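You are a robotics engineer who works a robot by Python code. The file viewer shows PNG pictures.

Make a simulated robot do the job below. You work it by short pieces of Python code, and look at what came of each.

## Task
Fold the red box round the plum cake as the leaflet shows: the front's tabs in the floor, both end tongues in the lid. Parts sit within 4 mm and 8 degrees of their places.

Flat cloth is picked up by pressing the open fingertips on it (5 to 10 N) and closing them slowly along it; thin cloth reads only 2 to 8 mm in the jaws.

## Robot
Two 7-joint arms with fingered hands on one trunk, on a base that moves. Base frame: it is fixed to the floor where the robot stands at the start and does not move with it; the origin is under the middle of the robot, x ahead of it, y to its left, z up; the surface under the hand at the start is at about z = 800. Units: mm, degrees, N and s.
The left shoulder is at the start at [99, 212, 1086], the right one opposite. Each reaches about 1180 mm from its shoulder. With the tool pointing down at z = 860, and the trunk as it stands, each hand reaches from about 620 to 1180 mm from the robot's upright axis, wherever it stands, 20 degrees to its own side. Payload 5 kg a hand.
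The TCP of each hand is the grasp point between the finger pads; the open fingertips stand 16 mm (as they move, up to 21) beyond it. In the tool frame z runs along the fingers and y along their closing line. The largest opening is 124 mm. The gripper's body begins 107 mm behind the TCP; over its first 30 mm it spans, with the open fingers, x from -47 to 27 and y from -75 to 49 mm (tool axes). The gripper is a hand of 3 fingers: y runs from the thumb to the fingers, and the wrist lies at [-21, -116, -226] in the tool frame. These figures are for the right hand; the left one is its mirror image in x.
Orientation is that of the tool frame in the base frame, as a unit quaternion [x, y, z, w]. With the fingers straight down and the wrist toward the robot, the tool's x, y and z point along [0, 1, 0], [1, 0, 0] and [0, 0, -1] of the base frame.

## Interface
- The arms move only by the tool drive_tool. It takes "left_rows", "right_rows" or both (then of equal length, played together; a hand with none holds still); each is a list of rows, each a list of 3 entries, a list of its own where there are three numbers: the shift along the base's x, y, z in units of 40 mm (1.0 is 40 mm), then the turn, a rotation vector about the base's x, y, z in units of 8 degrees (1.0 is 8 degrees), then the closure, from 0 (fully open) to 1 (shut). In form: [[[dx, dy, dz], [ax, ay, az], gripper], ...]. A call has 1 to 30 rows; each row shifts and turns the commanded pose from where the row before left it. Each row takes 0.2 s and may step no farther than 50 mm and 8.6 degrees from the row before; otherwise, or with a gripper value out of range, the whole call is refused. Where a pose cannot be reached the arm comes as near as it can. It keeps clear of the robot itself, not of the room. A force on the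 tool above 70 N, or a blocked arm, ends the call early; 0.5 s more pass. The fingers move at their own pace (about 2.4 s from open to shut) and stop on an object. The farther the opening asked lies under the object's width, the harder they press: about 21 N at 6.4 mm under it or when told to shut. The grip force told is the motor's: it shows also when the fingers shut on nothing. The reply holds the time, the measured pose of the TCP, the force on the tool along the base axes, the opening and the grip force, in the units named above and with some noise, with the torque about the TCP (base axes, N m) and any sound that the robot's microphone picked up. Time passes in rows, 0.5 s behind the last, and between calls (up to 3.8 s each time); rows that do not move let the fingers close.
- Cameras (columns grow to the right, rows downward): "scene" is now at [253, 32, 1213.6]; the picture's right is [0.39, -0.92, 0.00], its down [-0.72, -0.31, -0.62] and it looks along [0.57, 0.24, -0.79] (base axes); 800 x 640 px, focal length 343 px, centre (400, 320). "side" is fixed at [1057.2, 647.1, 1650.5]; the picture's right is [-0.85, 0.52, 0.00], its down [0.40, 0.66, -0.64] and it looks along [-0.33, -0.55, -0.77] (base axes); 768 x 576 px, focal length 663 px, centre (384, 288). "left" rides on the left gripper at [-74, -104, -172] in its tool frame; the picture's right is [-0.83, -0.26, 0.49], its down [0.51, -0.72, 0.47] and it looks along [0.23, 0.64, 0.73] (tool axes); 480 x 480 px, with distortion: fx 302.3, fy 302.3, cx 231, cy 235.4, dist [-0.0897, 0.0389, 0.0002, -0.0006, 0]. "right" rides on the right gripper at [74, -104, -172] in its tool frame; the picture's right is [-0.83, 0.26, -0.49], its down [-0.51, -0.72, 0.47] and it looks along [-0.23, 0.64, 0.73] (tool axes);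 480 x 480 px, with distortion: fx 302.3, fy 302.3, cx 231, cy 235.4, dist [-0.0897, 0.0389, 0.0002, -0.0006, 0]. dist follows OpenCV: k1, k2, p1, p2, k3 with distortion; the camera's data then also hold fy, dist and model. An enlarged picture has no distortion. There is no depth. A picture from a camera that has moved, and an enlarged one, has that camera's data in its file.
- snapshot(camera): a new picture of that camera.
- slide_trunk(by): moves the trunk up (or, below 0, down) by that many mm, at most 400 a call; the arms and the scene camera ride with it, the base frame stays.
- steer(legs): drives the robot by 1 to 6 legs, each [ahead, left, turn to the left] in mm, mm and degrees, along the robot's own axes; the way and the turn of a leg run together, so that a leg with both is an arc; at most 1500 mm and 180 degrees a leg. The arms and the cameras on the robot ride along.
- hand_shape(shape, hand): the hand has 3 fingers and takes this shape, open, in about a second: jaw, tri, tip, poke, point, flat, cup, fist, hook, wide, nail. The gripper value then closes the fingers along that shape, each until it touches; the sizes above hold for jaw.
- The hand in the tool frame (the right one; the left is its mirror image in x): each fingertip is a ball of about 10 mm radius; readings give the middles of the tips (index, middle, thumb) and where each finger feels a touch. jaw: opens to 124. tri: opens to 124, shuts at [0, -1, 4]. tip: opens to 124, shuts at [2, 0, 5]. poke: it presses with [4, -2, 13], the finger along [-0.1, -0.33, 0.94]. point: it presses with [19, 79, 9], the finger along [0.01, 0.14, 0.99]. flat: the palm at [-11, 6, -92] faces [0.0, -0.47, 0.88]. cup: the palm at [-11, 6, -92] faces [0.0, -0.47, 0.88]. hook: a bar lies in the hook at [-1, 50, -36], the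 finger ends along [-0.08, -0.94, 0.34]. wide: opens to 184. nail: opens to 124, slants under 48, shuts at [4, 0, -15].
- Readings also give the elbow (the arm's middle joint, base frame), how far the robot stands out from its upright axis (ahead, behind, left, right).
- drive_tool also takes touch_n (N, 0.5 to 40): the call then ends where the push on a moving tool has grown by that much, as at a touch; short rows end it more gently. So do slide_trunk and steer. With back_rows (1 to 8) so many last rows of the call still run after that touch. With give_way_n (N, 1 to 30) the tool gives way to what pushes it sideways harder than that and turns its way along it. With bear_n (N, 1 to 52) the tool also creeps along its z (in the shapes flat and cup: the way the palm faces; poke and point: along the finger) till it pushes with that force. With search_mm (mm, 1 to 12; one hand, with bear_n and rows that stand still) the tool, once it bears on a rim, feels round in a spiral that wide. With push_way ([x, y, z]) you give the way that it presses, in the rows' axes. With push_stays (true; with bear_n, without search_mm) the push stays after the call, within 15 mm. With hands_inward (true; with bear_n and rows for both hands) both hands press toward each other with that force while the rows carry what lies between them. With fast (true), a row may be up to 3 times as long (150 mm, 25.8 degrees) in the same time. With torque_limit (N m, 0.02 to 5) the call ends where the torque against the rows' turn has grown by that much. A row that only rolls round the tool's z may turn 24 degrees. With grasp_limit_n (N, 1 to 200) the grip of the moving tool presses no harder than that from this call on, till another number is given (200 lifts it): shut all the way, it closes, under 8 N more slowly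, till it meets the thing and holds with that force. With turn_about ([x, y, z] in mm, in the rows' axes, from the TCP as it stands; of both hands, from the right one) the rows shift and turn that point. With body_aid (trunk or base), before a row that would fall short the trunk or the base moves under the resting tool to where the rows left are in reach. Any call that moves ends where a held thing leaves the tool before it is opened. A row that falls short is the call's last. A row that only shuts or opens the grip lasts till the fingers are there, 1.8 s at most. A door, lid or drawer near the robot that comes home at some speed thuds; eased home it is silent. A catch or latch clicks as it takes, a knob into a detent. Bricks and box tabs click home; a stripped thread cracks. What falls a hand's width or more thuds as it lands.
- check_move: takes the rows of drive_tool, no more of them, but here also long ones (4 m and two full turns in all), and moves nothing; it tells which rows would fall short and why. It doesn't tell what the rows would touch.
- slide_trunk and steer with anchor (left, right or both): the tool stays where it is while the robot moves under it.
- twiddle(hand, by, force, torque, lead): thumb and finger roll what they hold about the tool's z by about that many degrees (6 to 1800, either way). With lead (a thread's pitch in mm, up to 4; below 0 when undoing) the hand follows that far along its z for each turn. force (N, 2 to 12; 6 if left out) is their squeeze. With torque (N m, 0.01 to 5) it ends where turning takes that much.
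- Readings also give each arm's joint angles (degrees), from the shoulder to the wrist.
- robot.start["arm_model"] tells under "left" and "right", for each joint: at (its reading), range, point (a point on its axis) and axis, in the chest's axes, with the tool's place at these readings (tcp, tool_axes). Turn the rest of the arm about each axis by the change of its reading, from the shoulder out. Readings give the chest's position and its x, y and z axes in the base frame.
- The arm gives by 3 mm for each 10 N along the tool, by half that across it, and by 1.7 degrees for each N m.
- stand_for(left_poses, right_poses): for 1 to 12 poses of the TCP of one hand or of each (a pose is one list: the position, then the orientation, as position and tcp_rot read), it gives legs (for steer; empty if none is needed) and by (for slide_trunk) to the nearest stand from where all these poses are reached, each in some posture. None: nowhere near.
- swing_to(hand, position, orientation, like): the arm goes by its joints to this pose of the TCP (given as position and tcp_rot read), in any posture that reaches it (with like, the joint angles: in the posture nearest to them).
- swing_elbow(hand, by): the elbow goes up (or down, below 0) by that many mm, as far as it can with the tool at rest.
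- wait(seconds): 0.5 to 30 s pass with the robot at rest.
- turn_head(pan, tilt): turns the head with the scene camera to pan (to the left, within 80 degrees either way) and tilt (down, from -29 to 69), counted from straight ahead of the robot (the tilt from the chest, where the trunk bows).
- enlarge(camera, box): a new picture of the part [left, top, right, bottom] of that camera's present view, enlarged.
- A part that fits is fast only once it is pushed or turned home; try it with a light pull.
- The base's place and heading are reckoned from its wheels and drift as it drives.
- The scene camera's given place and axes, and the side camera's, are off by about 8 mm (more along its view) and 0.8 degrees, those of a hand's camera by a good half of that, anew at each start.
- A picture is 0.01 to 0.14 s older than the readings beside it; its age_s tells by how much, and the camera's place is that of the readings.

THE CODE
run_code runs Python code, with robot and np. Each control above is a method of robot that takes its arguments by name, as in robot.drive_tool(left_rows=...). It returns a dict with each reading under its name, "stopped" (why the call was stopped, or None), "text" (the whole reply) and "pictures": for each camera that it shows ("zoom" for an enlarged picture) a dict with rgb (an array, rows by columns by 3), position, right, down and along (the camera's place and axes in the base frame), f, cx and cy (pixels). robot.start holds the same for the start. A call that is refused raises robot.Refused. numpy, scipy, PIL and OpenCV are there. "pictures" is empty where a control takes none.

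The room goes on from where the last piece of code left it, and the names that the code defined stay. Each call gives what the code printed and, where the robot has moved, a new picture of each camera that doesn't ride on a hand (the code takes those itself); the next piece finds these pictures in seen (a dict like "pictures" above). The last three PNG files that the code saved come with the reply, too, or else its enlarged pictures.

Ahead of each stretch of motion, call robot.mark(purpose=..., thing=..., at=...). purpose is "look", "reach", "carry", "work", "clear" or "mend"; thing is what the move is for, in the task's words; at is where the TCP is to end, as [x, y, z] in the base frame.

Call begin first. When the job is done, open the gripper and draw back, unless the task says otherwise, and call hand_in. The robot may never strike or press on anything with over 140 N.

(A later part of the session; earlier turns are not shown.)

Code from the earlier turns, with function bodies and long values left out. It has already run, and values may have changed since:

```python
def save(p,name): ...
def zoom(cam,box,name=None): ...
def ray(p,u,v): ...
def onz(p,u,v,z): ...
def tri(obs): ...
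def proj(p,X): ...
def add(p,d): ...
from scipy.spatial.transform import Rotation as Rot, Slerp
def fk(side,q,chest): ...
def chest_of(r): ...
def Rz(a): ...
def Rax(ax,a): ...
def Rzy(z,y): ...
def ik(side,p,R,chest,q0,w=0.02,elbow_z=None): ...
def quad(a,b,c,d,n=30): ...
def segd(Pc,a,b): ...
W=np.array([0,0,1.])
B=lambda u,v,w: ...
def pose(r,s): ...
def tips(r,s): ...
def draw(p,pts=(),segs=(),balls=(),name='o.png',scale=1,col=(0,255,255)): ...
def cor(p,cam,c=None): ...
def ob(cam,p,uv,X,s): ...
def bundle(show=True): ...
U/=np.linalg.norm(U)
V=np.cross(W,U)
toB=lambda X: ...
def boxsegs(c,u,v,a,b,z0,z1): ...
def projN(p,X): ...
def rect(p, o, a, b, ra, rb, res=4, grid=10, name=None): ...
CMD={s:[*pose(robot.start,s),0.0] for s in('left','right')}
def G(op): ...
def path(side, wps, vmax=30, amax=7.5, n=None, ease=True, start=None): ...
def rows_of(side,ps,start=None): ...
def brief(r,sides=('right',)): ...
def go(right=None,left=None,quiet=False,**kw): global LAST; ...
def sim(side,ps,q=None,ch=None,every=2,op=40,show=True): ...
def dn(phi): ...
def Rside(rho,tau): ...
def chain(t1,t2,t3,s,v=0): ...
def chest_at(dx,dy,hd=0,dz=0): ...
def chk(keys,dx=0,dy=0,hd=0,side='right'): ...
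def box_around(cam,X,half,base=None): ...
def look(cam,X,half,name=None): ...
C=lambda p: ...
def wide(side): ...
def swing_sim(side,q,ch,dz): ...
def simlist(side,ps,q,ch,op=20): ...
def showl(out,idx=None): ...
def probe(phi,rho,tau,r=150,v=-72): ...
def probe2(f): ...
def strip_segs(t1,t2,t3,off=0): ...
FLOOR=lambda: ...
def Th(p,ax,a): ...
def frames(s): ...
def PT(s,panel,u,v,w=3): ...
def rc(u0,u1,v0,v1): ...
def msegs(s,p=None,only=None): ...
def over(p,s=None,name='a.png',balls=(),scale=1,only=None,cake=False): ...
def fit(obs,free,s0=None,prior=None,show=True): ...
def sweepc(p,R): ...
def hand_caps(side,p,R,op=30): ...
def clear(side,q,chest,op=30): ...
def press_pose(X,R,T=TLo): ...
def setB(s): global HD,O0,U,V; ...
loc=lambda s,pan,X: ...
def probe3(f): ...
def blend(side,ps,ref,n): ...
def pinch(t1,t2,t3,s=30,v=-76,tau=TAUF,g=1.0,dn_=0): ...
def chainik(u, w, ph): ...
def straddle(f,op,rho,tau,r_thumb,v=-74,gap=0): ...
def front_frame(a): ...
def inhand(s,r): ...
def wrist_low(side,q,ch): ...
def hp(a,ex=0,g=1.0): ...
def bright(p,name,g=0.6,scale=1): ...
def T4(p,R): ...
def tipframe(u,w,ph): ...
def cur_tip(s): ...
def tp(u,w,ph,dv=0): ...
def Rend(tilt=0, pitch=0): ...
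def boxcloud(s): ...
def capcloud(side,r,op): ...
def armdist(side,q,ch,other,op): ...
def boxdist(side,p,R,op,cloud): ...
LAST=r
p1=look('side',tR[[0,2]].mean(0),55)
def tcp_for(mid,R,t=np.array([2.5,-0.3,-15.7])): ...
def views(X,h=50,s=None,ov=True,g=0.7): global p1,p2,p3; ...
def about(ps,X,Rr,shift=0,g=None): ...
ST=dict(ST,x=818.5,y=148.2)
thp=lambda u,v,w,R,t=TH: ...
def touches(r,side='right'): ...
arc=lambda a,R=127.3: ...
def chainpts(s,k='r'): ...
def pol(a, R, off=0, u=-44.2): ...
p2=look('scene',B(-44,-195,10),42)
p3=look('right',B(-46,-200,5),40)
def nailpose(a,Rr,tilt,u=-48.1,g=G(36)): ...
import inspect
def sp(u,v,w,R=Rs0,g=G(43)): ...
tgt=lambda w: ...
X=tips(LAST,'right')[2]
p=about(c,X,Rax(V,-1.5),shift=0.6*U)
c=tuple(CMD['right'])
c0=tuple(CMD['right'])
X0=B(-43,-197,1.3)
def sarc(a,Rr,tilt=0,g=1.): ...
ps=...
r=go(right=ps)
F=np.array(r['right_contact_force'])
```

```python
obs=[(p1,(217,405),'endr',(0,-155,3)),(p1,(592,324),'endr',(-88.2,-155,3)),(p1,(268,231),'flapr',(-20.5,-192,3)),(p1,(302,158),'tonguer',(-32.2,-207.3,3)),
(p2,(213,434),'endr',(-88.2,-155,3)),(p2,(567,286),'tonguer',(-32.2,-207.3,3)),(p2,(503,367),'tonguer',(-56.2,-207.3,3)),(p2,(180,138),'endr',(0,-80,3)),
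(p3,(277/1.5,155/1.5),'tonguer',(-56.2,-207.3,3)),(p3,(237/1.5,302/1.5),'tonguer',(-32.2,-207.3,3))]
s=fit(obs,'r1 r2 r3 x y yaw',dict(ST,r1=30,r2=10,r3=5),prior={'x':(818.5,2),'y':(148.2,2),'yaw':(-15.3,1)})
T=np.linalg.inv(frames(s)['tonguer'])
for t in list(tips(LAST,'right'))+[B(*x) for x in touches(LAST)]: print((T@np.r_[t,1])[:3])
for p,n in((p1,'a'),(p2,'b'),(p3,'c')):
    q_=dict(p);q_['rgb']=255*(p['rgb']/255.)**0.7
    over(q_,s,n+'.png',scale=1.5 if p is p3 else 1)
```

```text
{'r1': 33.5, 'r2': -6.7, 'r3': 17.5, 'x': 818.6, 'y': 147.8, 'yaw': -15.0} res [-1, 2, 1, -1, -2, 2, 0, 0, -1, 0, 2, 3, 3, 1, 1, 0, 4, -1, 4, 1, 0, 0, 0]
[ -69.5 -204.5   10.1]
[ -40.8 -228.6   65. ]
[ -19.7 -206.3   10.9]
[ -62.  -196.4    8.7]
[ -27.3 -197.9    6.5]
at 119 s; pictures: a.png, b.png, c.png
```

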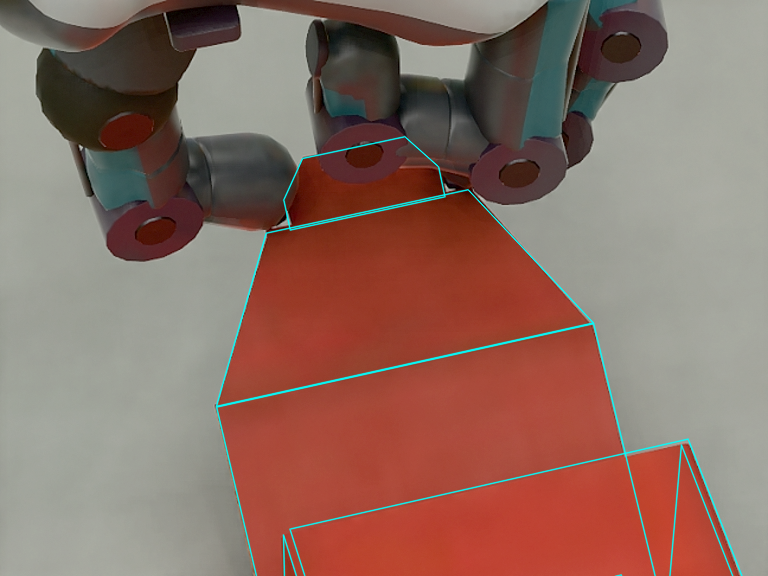

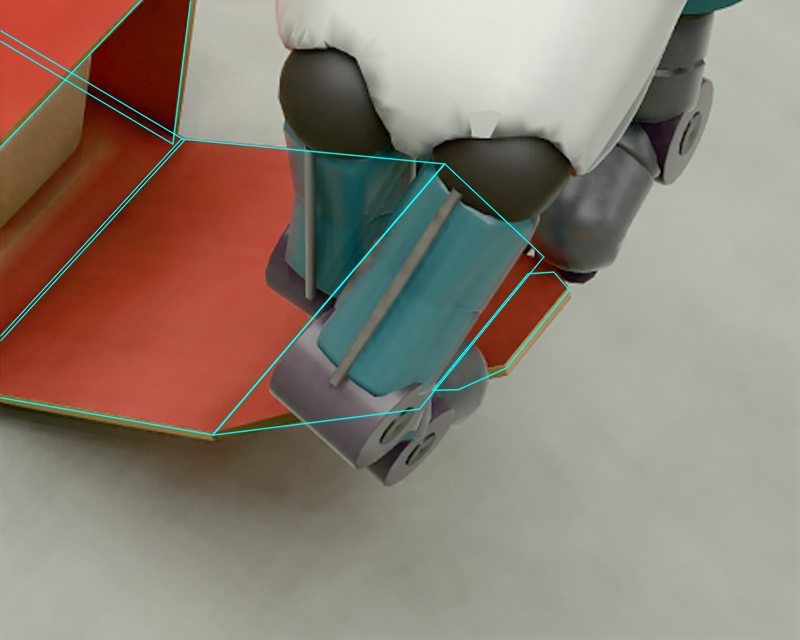

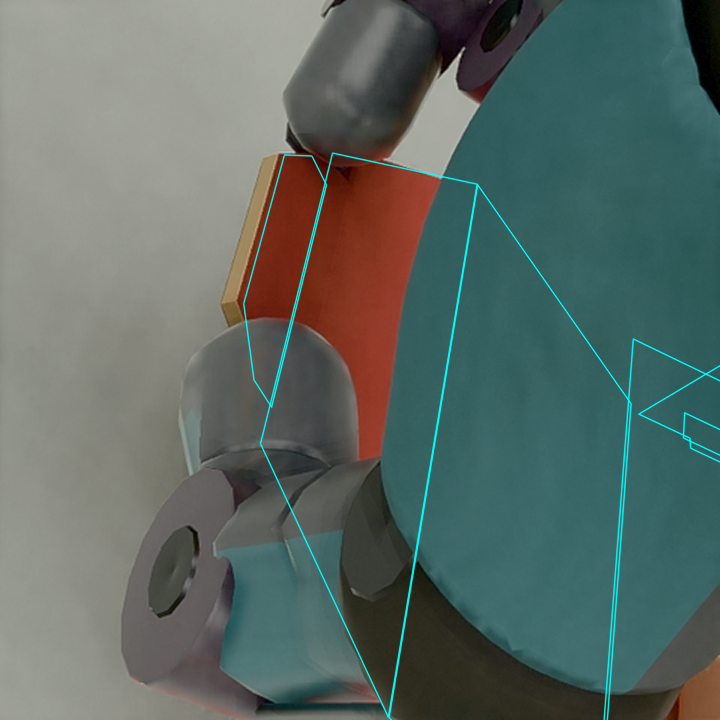

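```python
ps=[sarc(a,Rr,4.2+(a-35)*0.45) for a,Rr in [(37,115.8),(41,116.2),(46,116.2),(51,116.1),(56,116),(61,115.9),(65,115.8),(67.5,115.7),(68,115.7)]]
robot.mark(purpose='work',thing="red box's right end",at=ps[-1][0].tolist())
r=go(right=ps+[ps[-1]])
print([toB(t) for t in tips(r,'right')],touches(r))
F=np.array(r['right_contact_force']);print('F box',F@U,F@V,F@W)
views(B(-44,-115,80),65,ov=False)
```

```text
t 121.7 stopped: None
right [742.5  40.5 903. ] err [ 0.7  0.2 -0.2] 0.4 F [0.9, -2.2, 4.1] T [0.0, 0.01, -0.06] op 27.6 gf 12.7 q [94.8, 1.7, -91.0, 59.2, 110.9, -106.2, -95.0] elb [630.8, -259.4, 1182.5]
  > left_still pressing with: 17
  > left_touch: [-, [20.9, 73.9, 16.0], -]
  > right_touch: [[3.0, 15.9, -6.6], -, [0.7, -19.1, -7.0]]
  > right joints allow a turn about the tool's z of: [260.0, -70.0]
[array([ -67.5, -121.9,  117.9]), array([-39.9, -87.8, 166.2]), array([ -18.7, -122.8,  119.3])] [array([ -60.7, -124. ,  110.3]), array([ -25.7, -123.1,  109.7])]
F box 1.4489784798623684 -1.8842667976949925 4.1
at 122 s; pictures: scene, side, a.png, b.png, c.png
```

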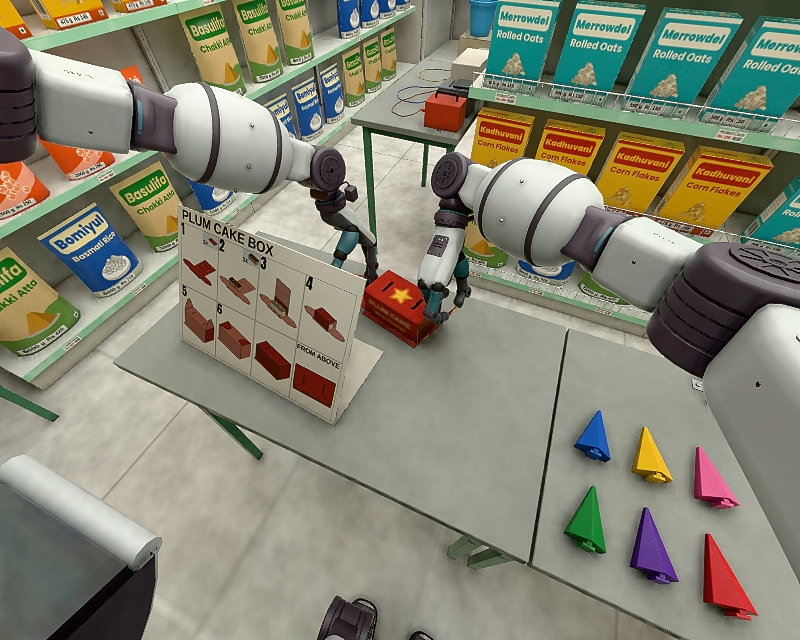

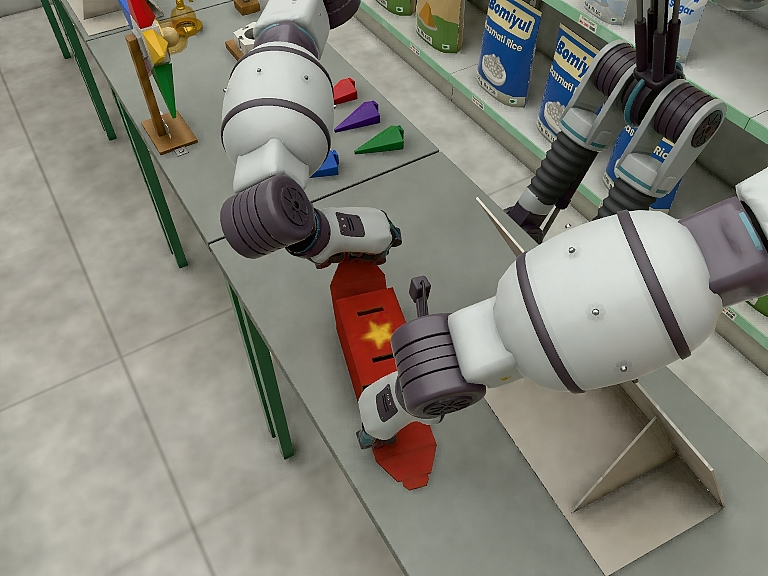

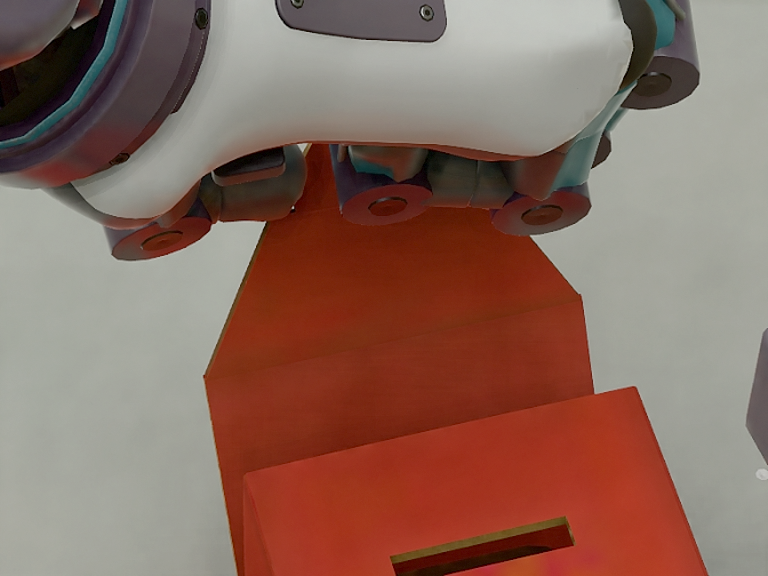

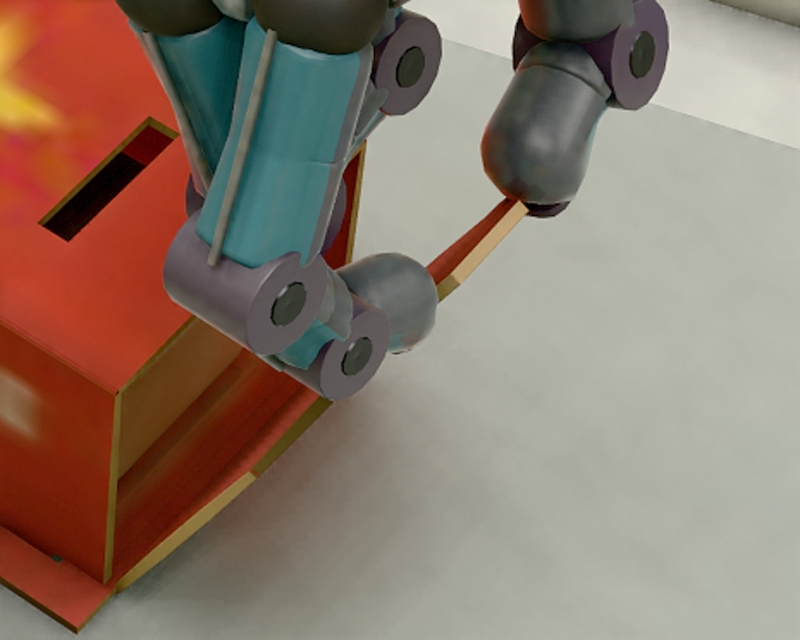

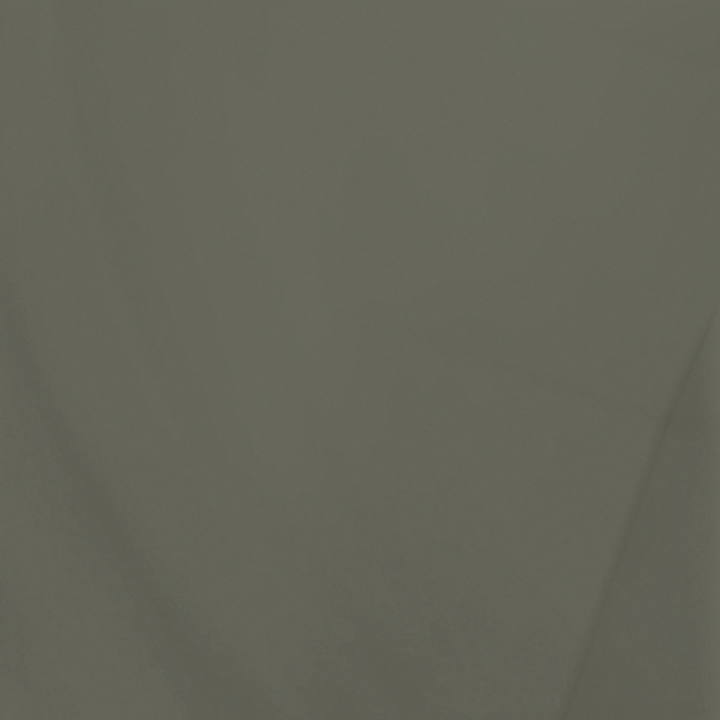

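```python
ps=[sarc(a,Rr,t) for a,Rr,t in [(66,116,18.5),(61,116.2,17),(55,116.4,14.5),(48,116.6,11.5),(42,116.8,8.5),(37,117,6),(34,117,4.5),(33,117,4)]]
robot.mark(purpose='work',thing="red box's right end",at=ps[-1][0].tolist())
r=go(right=ps,quiet=True)
F=np.array(r['right_contact_force']);print('F box',F@U,F@V,F@W)
ps=[sarc(33,117,4,G(44))]*2+[sarc(a,Rr,t,G(44)) for a,Rr,t in [(32.5,121,3.5),(32,130,2.5),(31,139,1.5),(30.5,143,1)]]
robot.mark(purpose='clear',thing="red box's right end",at=ps[-1][0].tolist())
r=go(right=ps)
print([toB(t) for t in tips(r,'right')],touches(r))
views(B(-44,-165,45),65,ov=False)
```

```text
F box 0.2559925304160878 -1.6924738770129273 0.4
t 126.2 stopped: None
right [721.4 -33.7 866.5] err [ 0.2  1.2 -2. ] 0.2 F [-0.4, 0.2, -0.8] T [0.01, -0.03, 0.01] op 42.6 gf 0.0 q [89.7, 19.8, -86.7, 79.6, 108.8, -92.9, -103.4] elb [596.5, -407.1, 1153.9]
  > left_still pressing with: 17
  > left_touch: [-, [20.1, 75.4, 16.2], -]
  > right joints allow a turn about the tool's z of: [250.0, -80.0]
[array([ -77. , -203.9,   80.8]), array([ -40.5, -187.1,  123.2]), array([ -12.7, -204.7,   82.2])] None
at 126 s; pictures: scene, side, a.png, b.png, c.png
```

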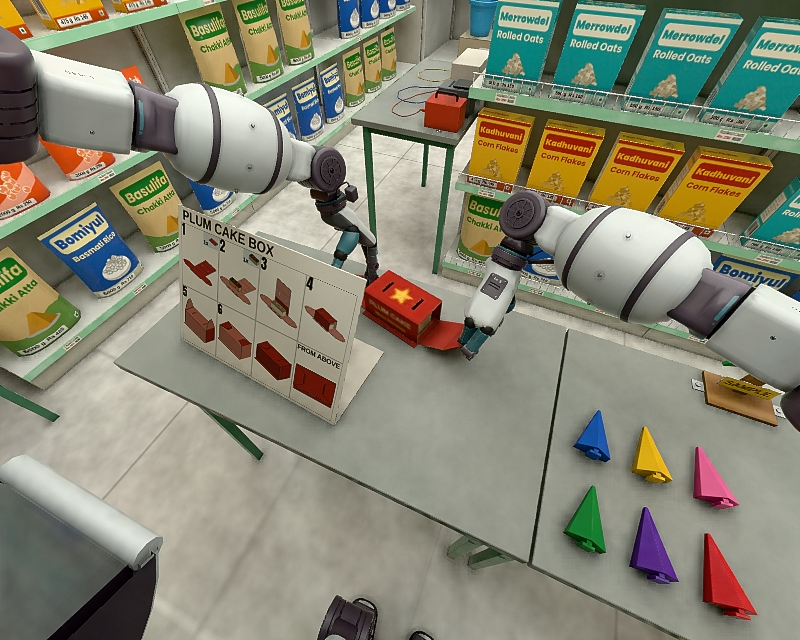

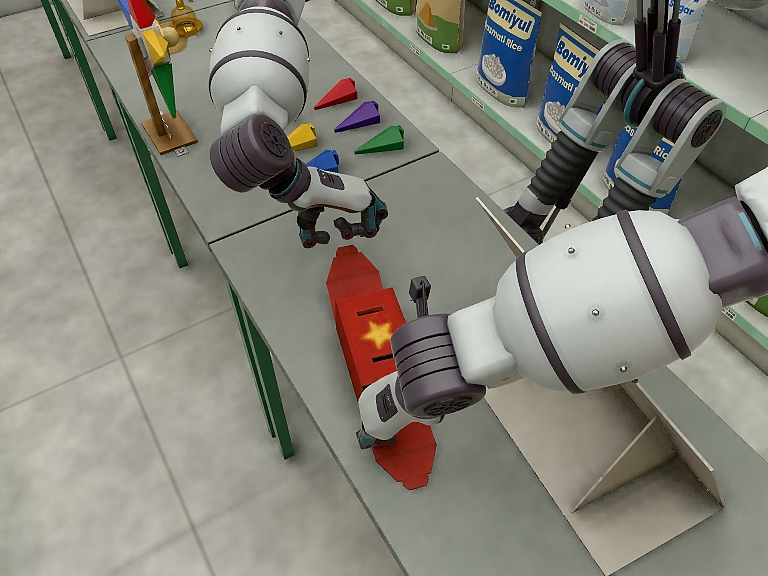

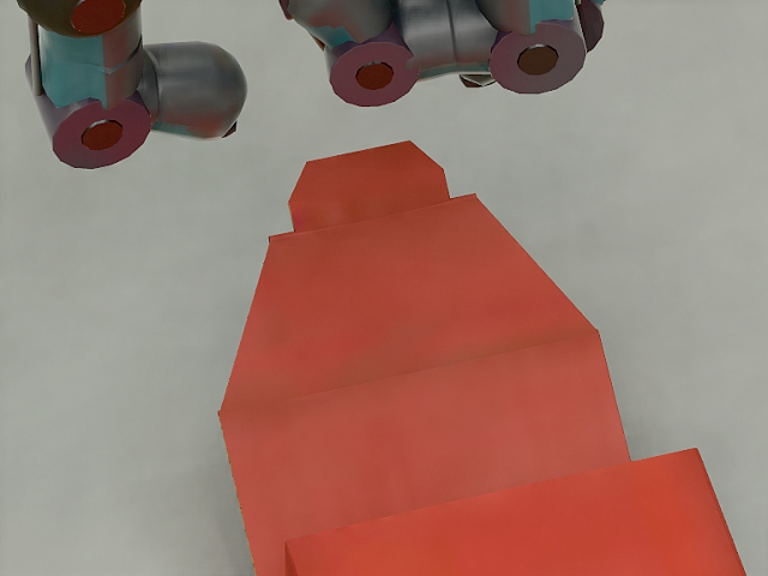

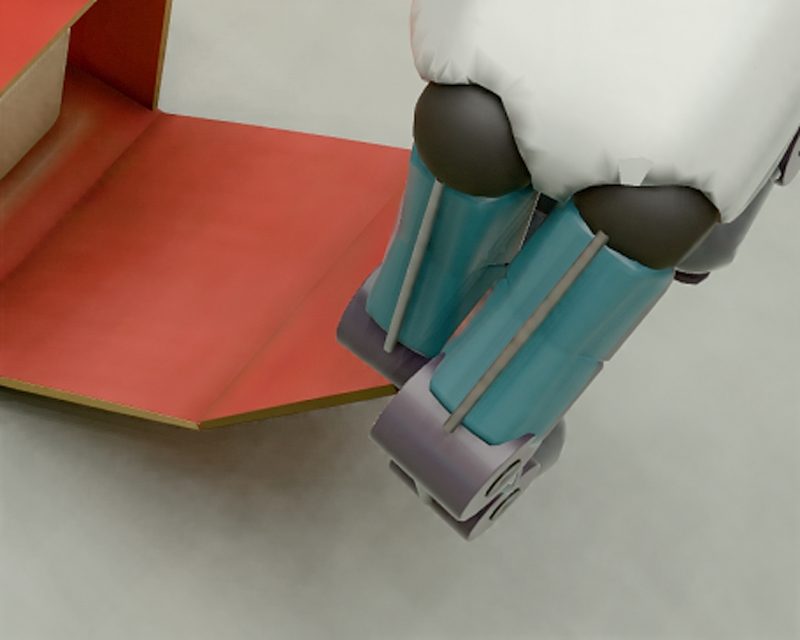

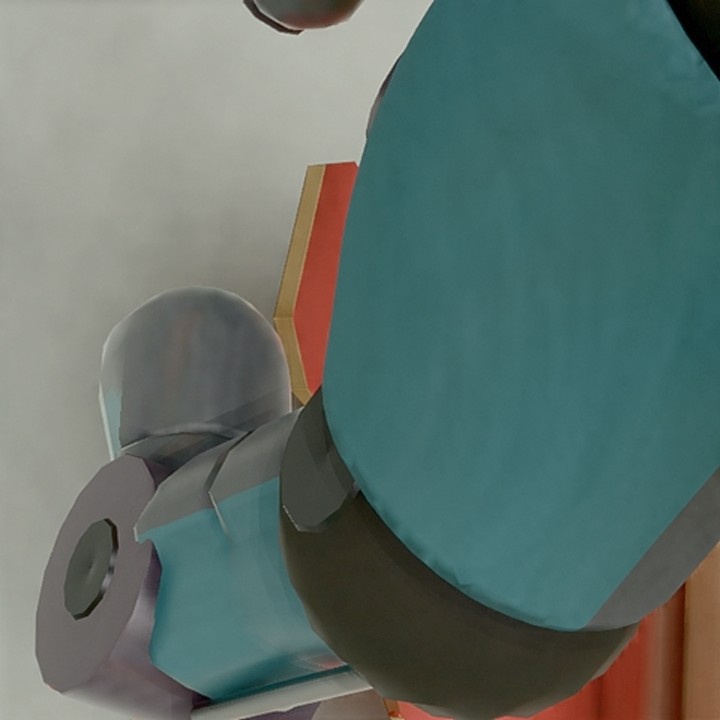

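```python
obs=[(p1,(220,412),'endr',(0,-155,3)),(p1,(598,330),'endr',(-88.2,-155,3)),(p1,(270,237),'flapr',(-20.5,-192,3)),(p1,(475,195),'flapr',(-68,-192,3)),(p1,(307,162),'tonguer',(-32.2,-207.3,3)),(p1,(409,141),'tonguer',(-56.2,-207.3,3)),(p1,(289,203),'tonguer',(-26,-199,3)),(p1,(443,169),'tonguer',(-62.4,-199,3)),
(p2,(198,422),'endr',(-88.2,-155,3)),(p2,(160,111),'endr',(0,-80,3)),
(p3,(325/1.5,165/1.5),'tonguer',(-56.2,-207.3,3)),(p3,(293/1.5,318/1.5),'tonguer',(-32.2,-207.3,3)),(p3,(274/1.5,318/1.5),'tonguer',(-32.2,-207.3,0)),(p3,(308/1.5,166/1.5),'tonguer',(-56.2,-207.3,0))]
s=fit(obs,'r1 r2 r3 x y yaw',dict(ST,r1=28,r2=0,r3=0),prior={'x':(818.5,2),'y':(148.2,2),'yaw':(-15.3,1),'r2':(0,5),'r3':(0,5)})
print(chainpts(s),toB(PT(s,'tonguer',-44.2,-207.3,1.5)))
s2=fit(obs[:10],'r1 x y yaw',dict(ST,r1=28,r2=0,r3=0),prior={'x':(818.5,2),'y':(148.2,2),'yaw':(-15.3,1)})
print(chainpts(s2),toB(PT(s2,'tonguer',-44.2,-207.3,1.5)))
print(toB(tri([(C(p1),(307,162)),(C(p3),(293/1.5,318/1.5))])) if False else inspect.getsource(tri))
```

```text
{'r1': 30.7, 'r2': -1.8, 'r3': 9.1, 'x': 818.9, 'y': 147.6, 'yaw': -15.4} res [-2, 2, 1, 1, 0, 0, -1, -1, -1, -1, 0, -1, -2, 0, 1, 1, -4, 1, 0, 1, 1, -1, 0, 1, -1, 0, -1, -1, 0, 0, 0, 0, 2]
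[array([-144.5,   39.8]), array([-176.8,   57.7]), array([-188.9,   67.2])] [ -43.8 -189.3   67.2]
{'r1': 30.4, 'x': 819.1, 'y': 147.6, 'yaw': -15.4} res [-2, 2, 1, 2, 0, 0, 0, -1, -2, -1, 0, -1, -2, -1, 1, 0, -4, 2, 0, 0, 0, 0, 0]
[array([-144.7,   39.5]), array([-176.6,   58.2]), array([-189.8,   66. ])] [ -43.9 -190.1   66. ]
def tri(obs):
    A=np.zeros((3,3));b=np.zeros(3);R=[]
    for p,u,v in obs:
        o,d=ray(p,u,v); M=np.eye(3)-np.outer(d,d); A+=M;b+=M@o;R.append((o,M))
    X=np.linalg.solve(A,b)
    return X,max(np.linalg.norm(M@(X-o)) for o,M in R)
at 126 s; pictures: none, as the robot has not moved
```

```python
ST.update(x=818.9,y=147.7,yaw=-15.4,r1=30.6,r2=0,r3=2);setB(ST)
pm,Rm=pose(LAST,'right')
BC=np.array([4,0,-15.])
Rk=lambda t:Rax(U,-t)@Rzy(-W,-U)       # thumb far; t>0: wrist leans toward the box
print(np.degrees(Rot.from_matrix(CMD['right'][1]@Rk(1).T).as_rotvec()))
CMD['right'][0]=CMD['right'][0]+np.array([0.2,0.6,-1.3])
def bp(v,w,t,u=-44.2,g=1.): R=Rk(t);return (B(u,v,w)-R@BC,R,g)
ps=path('right',[bp(-205,81,8,g=1.),bp(-201.5,76.8,15)],n=7)
robot.mark(purpose='reach',thing="red box's right end tongue",at=ps[-1][0].tolist())
r=go(right=ps)
print([toB(t) for t in tips(r,'right')],touches(r),r['right_fingertips'])
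views(B(-44,-190,68),40,ov=False)
```

```text
[ 0.3  0.9 -1.7]
t 128.1 stopped: None
right [722.7 -37.2 860. ] err [-0.1 -2.4 -1.3] 0.4 F [0.2, 0.6, -0.4] T [0.0, -0.01, 0.01] op 1.8 gf 0.2 q [92.0, 12.7, -92.1, 71.6, 108.4, -101.2, -98.5] elb [618.0, -352.2, 1163.1]
  > left_still pressing with: 17
  > left_touch: [-, [21.4, 74.2, 14.7], -]
  > right joints allow a turn about the tool's z of: [250.0, -80.0]
[array([ -50.8, -207.3,   75.7]), array([ -40.1, -176.8,  110.8]), array([ -28.1, -202.4,   76.2])] None [[7.5, 7.2, -14.2], [-12.8, -3.3, -56.1], [2.8, -15.5, -16.1]]
at 128 s; pictures: scene, side, a.png, b.png, c.png
```

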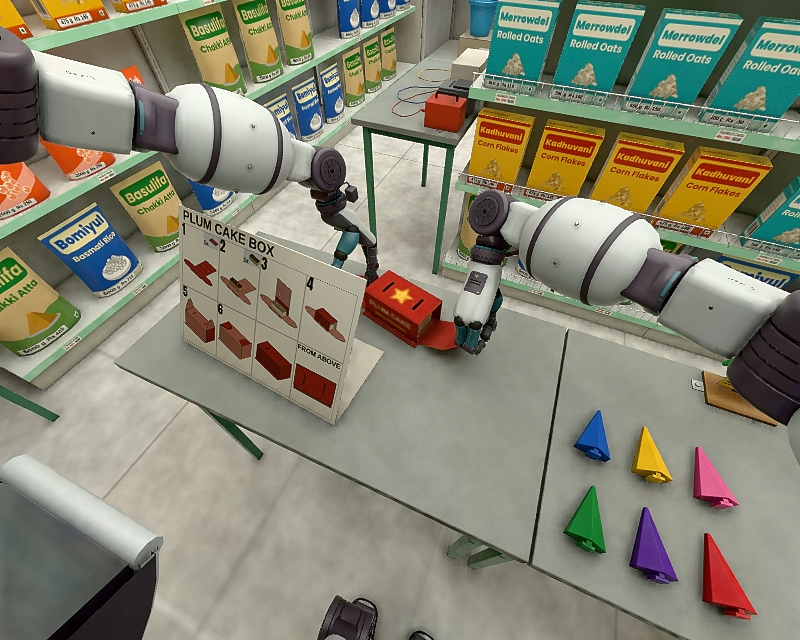

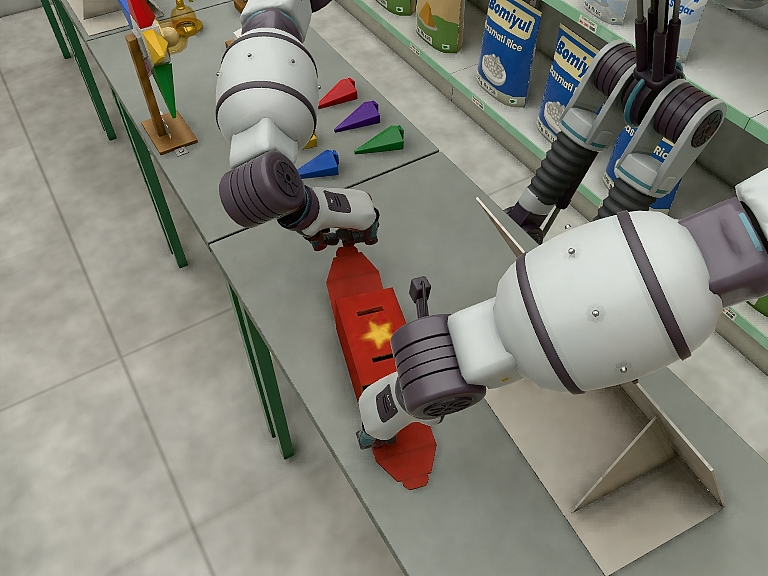

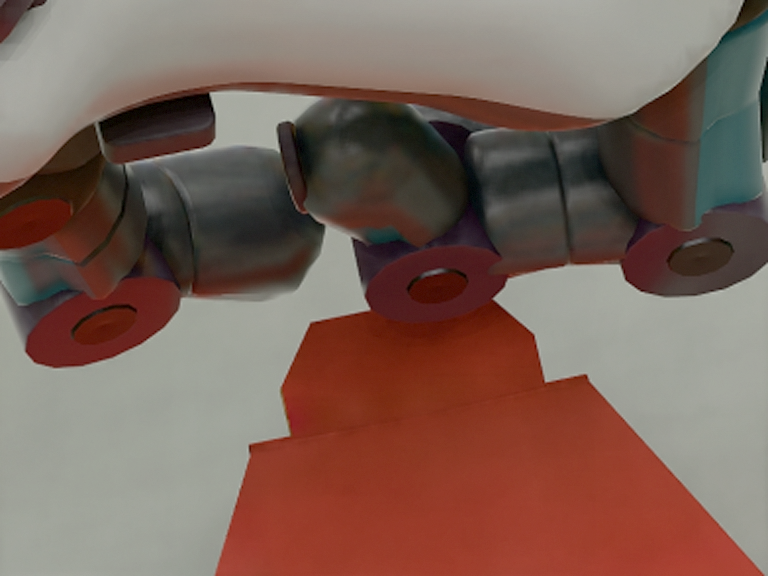

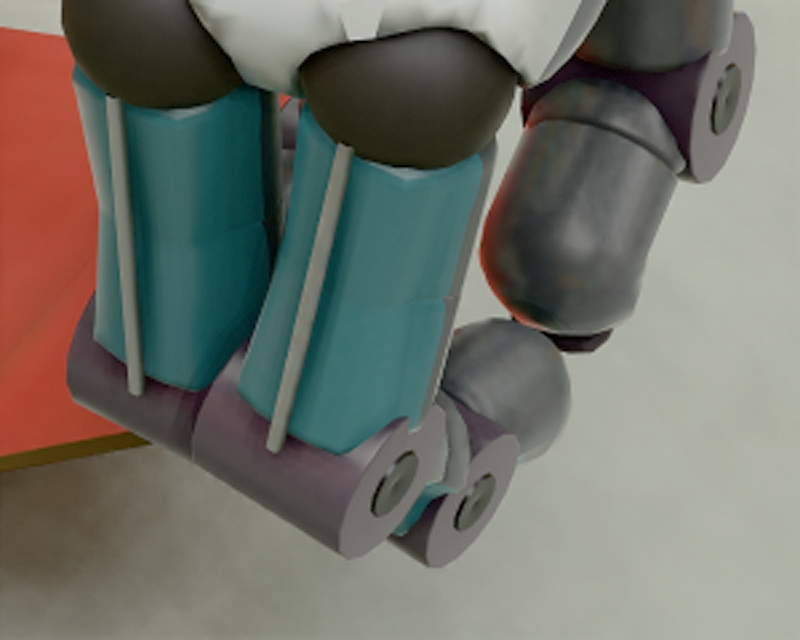

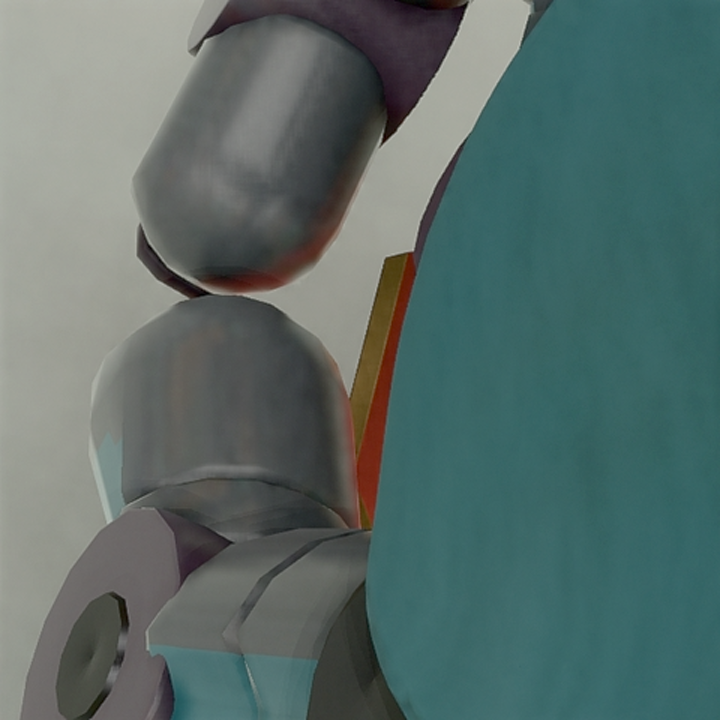

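```python
r=robot.wait(seconds=0.5);LAST=r;brief(r);print([toB(t) for t in tips(r,'right')],r['right_fingertips'])
views(B(-44,-190,68),40,ov=True)
```

```text
t 128.6 stopped: None
right [722.7 -37.  859.8] err [-0.1 -2.2 -1.5] 0.4 F [-0.3, -0.7, -0.8] T [0.04, 0.03, 0.0] op 0.0 gf 9.9 q [92.0, 12.7, -92.1, 71.6, 108.4, -101.1, -98.5] elb [618.0, -352.2, 1163.1]
  > left_mean force: [0.11, 2.61, 16.81]
  > left_still pressing with: 17
  > left_touch: [-, [21.2, 74.9, 14.8], -]
  > right_mean force: [0.1, 0.12, -0.09]
[array([ -50.9, -206.2,   75.2]), array([ -40.2, -176.6,  110.6]), array([ -33. , -202.4,   75.9])] [[6.6, 7.2, -14.2], [-12.8, -3.3, -56.1], [3.0, -10.7, -15.9]]
at 129 s; pictures: scene, side, a.png, b.png, c.png
```

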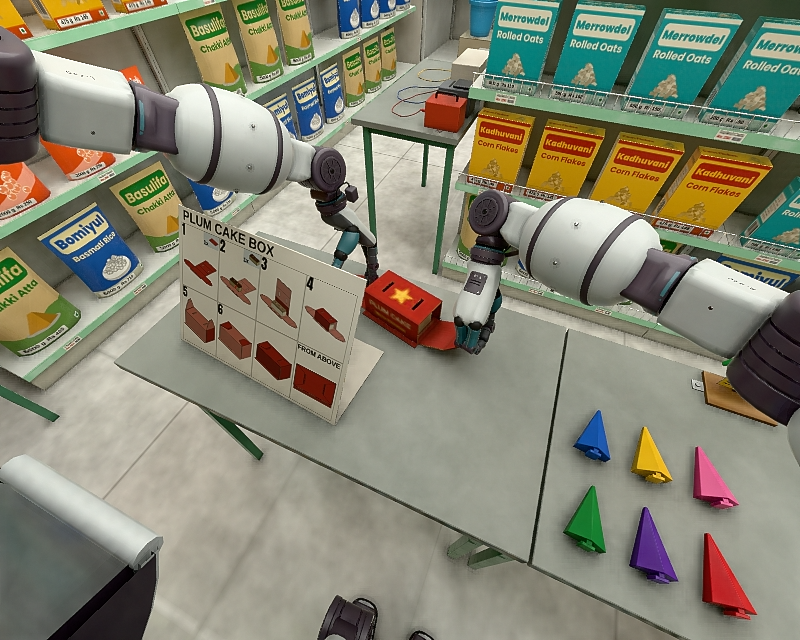

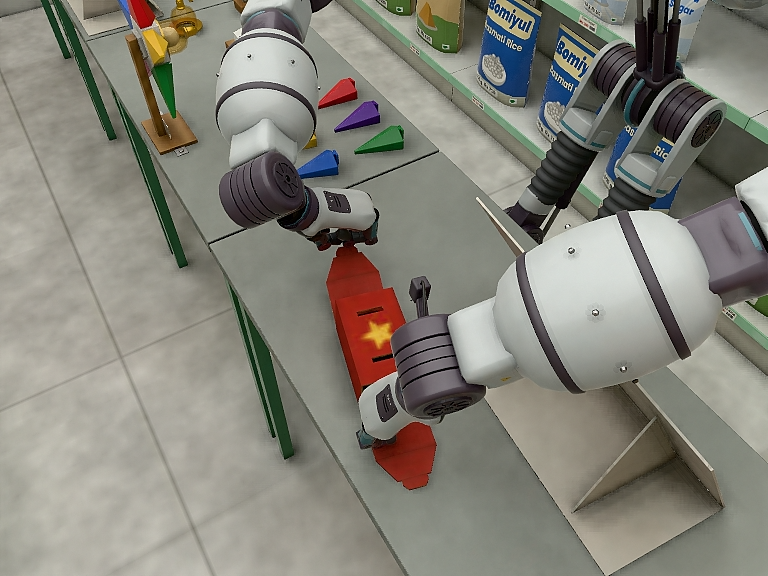

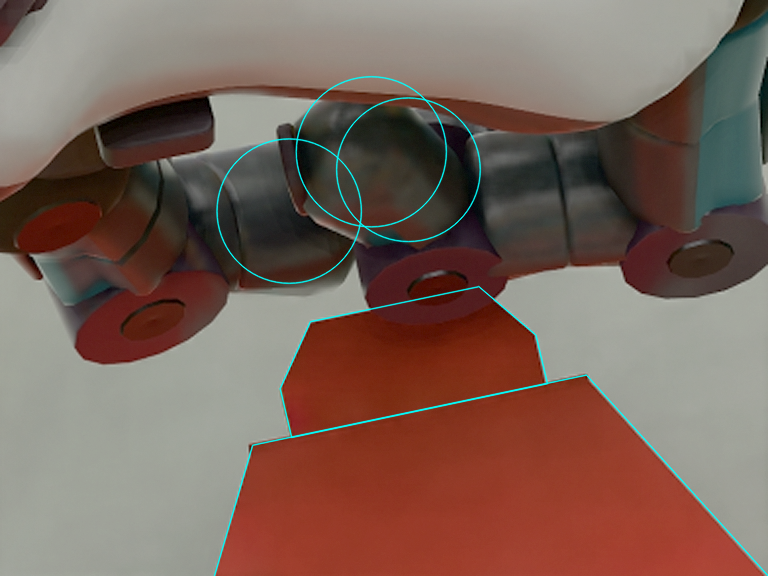

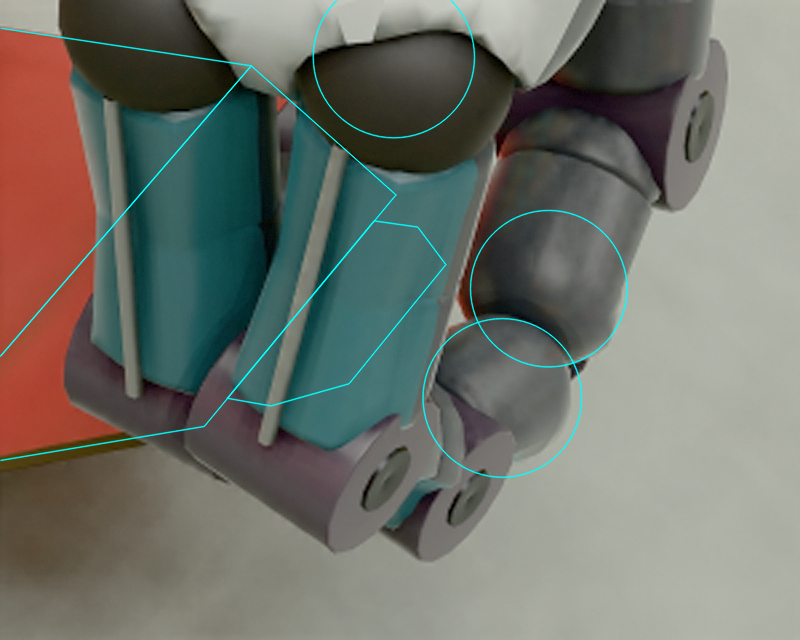

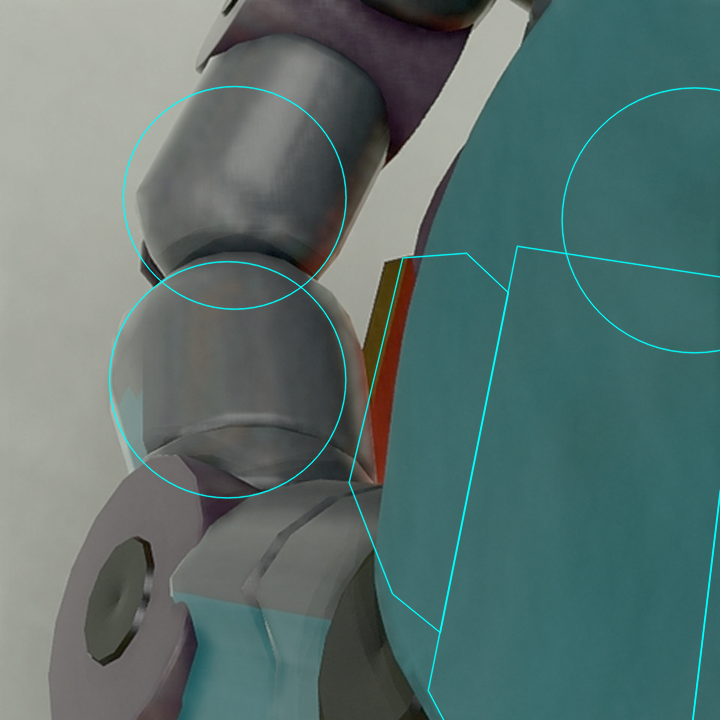

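```python
CMD['right'][0]=CMD['right'][0]+np.array([-0.1,-2.2,-1.5])
TB=np.array([3,-10.7,-15.9])
def tb(v,w,t,u=-39,g=1.): R=Rk(t);return (B(u,v,w)-R@TB,R,g)
def tp(Rr,a,t=15,off=(-7,8.4),u=-39): return tb(-80-Rr*np.cos(np.radians(a))+off[0],1.3+Rr*np.sin(np.radians(a))+off[1],t,u)
ps=[tp(131,30.3,u=-36),tp(129,30.5,u=-38.5),tp(127.3,30.7),tp(125.8,31.5),tp(124.4,33),tp(123,34.8),tp(121.5,36.2),tp(120,37),tp(118.5,37)]
robot.mark(purpose='work',thing="red box's right end tongue",at=ps[-1][0].tolist())
r=go(right=ps+[ps[-1]]*2)
print([toB(t) for t in tips(r,'right')],touches(r),r['right_fingertips'])
F=np.array(r['right_mean force']);print('F box',F@U,F@V,F@W)
views(B(-44,-165,60),55,ov=False)
```

```text
t 130.9 stopped: None
right [720.5 -17.4 868.6] err [-1.9 -2.   3.7] 0.6 F [-5.3, -12.2, 8.2] T [0.04, -0.1, -0.14] op 0.0 gf 12.2 q [92.1, 10.9, -91.3, 70.7, 108.5, -101.4, -97.0] elb [618.5, -334.6, 1164.5]
  > left_mean force: [0.99, 3.72, 16.1]
  > left_still pressing with: 17
  > left_touch: [-, [22.7, 74.7, 15.6], -]
  > right_mean force: [-4.82, -10.84, 8.38]
  > right_touch: [-, -, [3.0, -7.0, -10.0]]
  > right joints allow a turn about the tool's z of: [250.0, -80.0]
[array([ -56.1, -188.5,   84.6]), array([ -49.5, -154.2,  133.9]), array([ -40.8, -186.4,   87.5])] [array([ -44.1, -185.6,   79.1])] [[7.3, 5.0, -14.6], [-13.0, -1.5, -71.2], [5.9, -10.3, -17.9]]
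F box -1.7683115348514036 -11.730774668184171 8.38
at 131 s; pictures: scene, side, a.png, b.png, c.png
```

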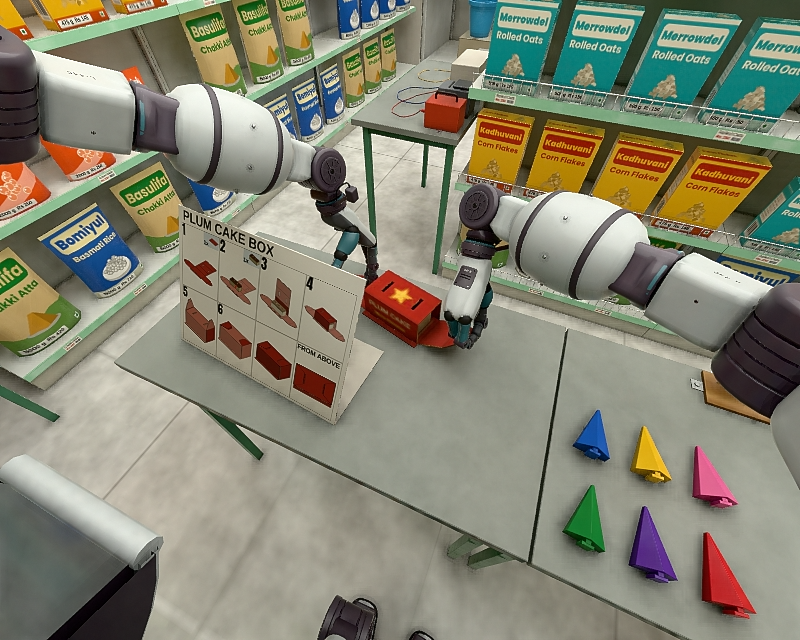

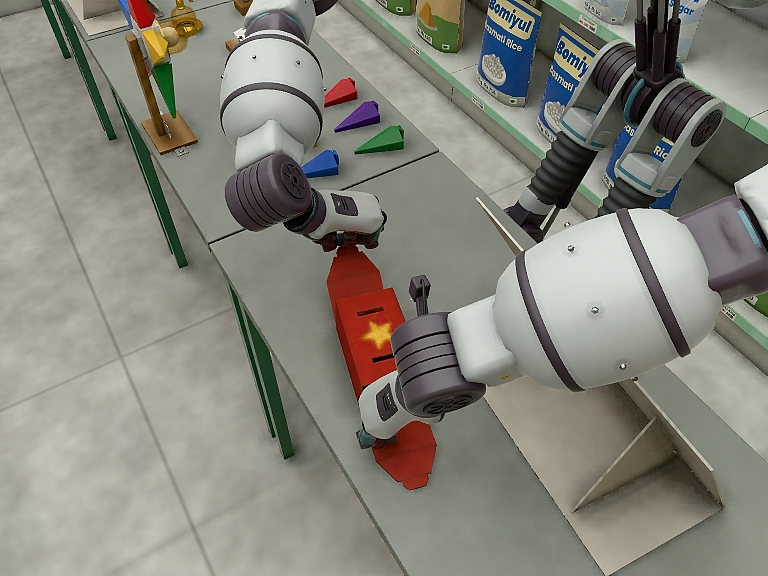

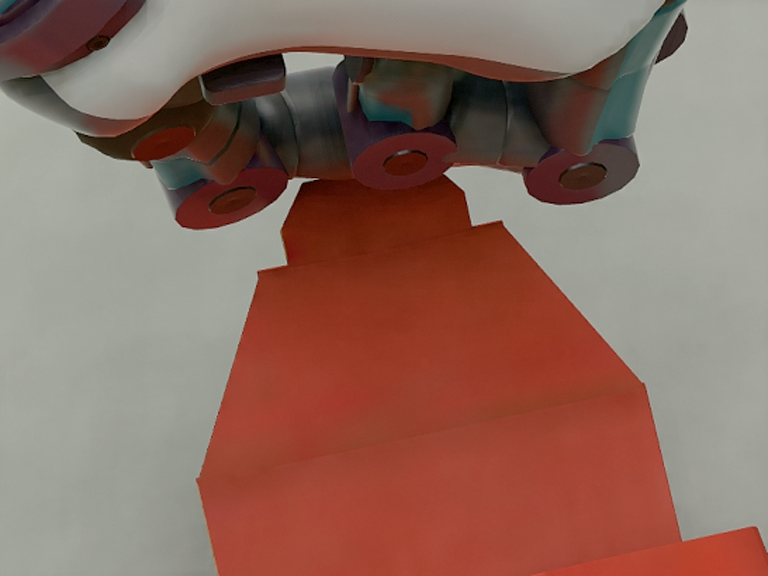

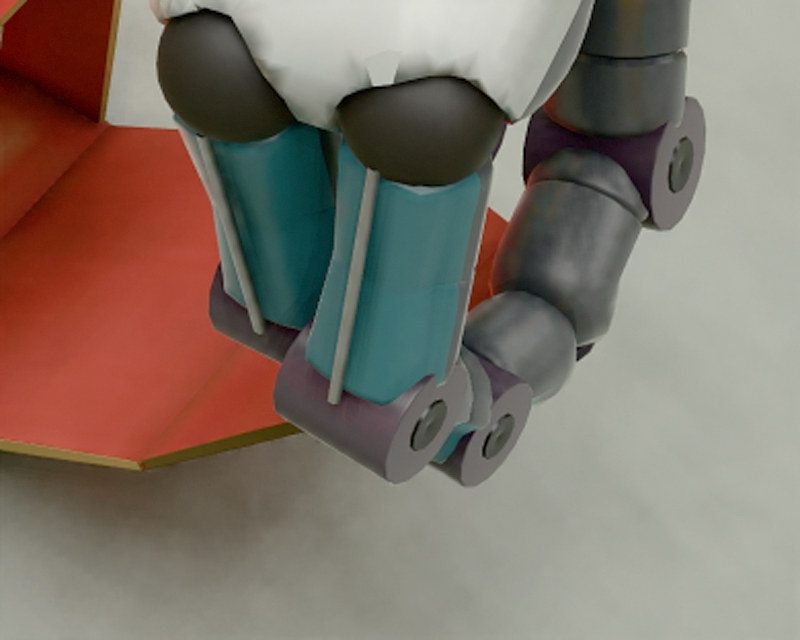

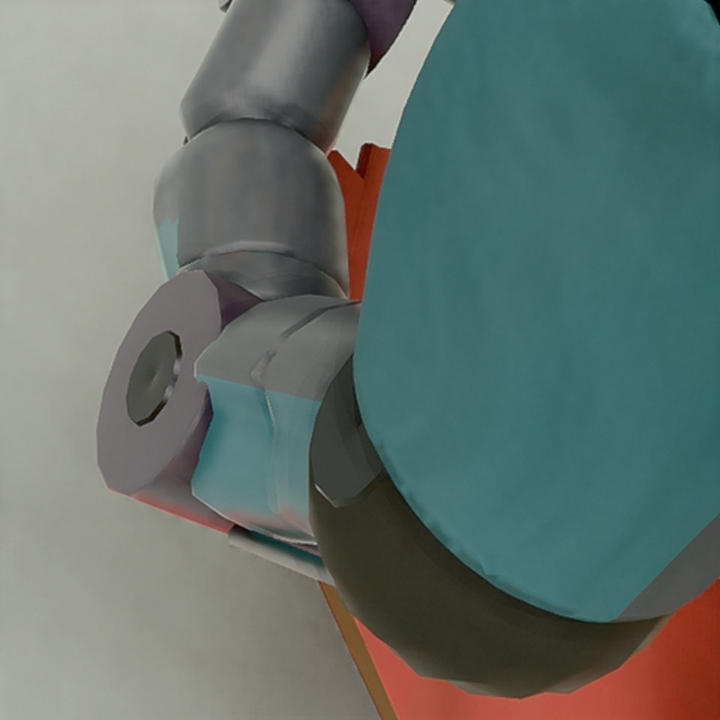

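```python
obs=[(p1,(198,480),'endr',(0,-155,3)),(p1,(644,383),'endr',(-88.2,-155,3)),(p1,(258,271),'flapr',(-20.5,-192,3)),(p1,(501,222),'flapr',(-68,-192,3)),(p1,(302,183),'tonguer',(-32.2,-207.3,3)),(p1,(281,231),'tonguer',(-26,-199,3)),(p1,(464,193),'tonguer',(-62.4,-199,3)),
(p2,(139,462),'endr',(-88.2,-155,3)),(p2,(106,123),'endr',(0,-80,3)),
(p3,(366/1.5,144/1.5),'flapr',(-68,-192,3)),(p3,(361/1.5,178/1.5),'tonguer',(-62.4,-192,3)),(p3,(336/1.5,151/1.5),'tonguer',(-62.4,-199,3))]
s=fit(obs,'r1 r2 r3 x y yaw',dict(ST,r1=35,r2=0,r3=0),prior={'x':(818.9,2),'y':(147.7,2),'yaw':(-15.4,1),'r2':(0,15),'r3':(0,15)})
print(chainpts(s),toB(PT(s,'tonguer',-44.2,-207.3,1.5)))
T=np.linalg.inv(frames(s)['tonguer'])
for t in list(tips(LAST,'right'))+[B(*x) for x in touches(LAST)]: print((T@np.r_[t,1])[:3])
p4=look('scene',B(-60,-120,30),70)
for p,n in((p1,'a'),(p4,'b'),(p3,'c')):
    q_=dict(p);q_['rgb']=255*(p['rgb']/255.)**0.7
    over(q_,s,n+'.png',scale=1.5 if p is p3 else 1,balls=tips(LAST,'right')[[0,2]])
```

```text
{'r1': 35.1, 'r2': -1.1, 'r3': 11.8, 'x': 818.3, 'y': 148.0, 'yaw': -15.2} res [0, 2, 2, 1, 1, 0, -1, -3, 1, -2, -1, -1, 1, -2, -3, 1, 1, 3, 1, 8, -1, 10, 0, 7, 0, 0, 0, 0, 1]
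[array([-141.4,   44.6]), array([-172.1,   65.3]), array([-182.7,   76.2])] [ -44.2 -182.8   76.2]
[ -56.1 -217.2    3.3]
[ -49.4 -228.6   62.3]
[ -40.8 -217.9    6.7]
[ -44.1 -211.3    1.4]
at 131 s; pictures: a.png, b.png, c.png
```

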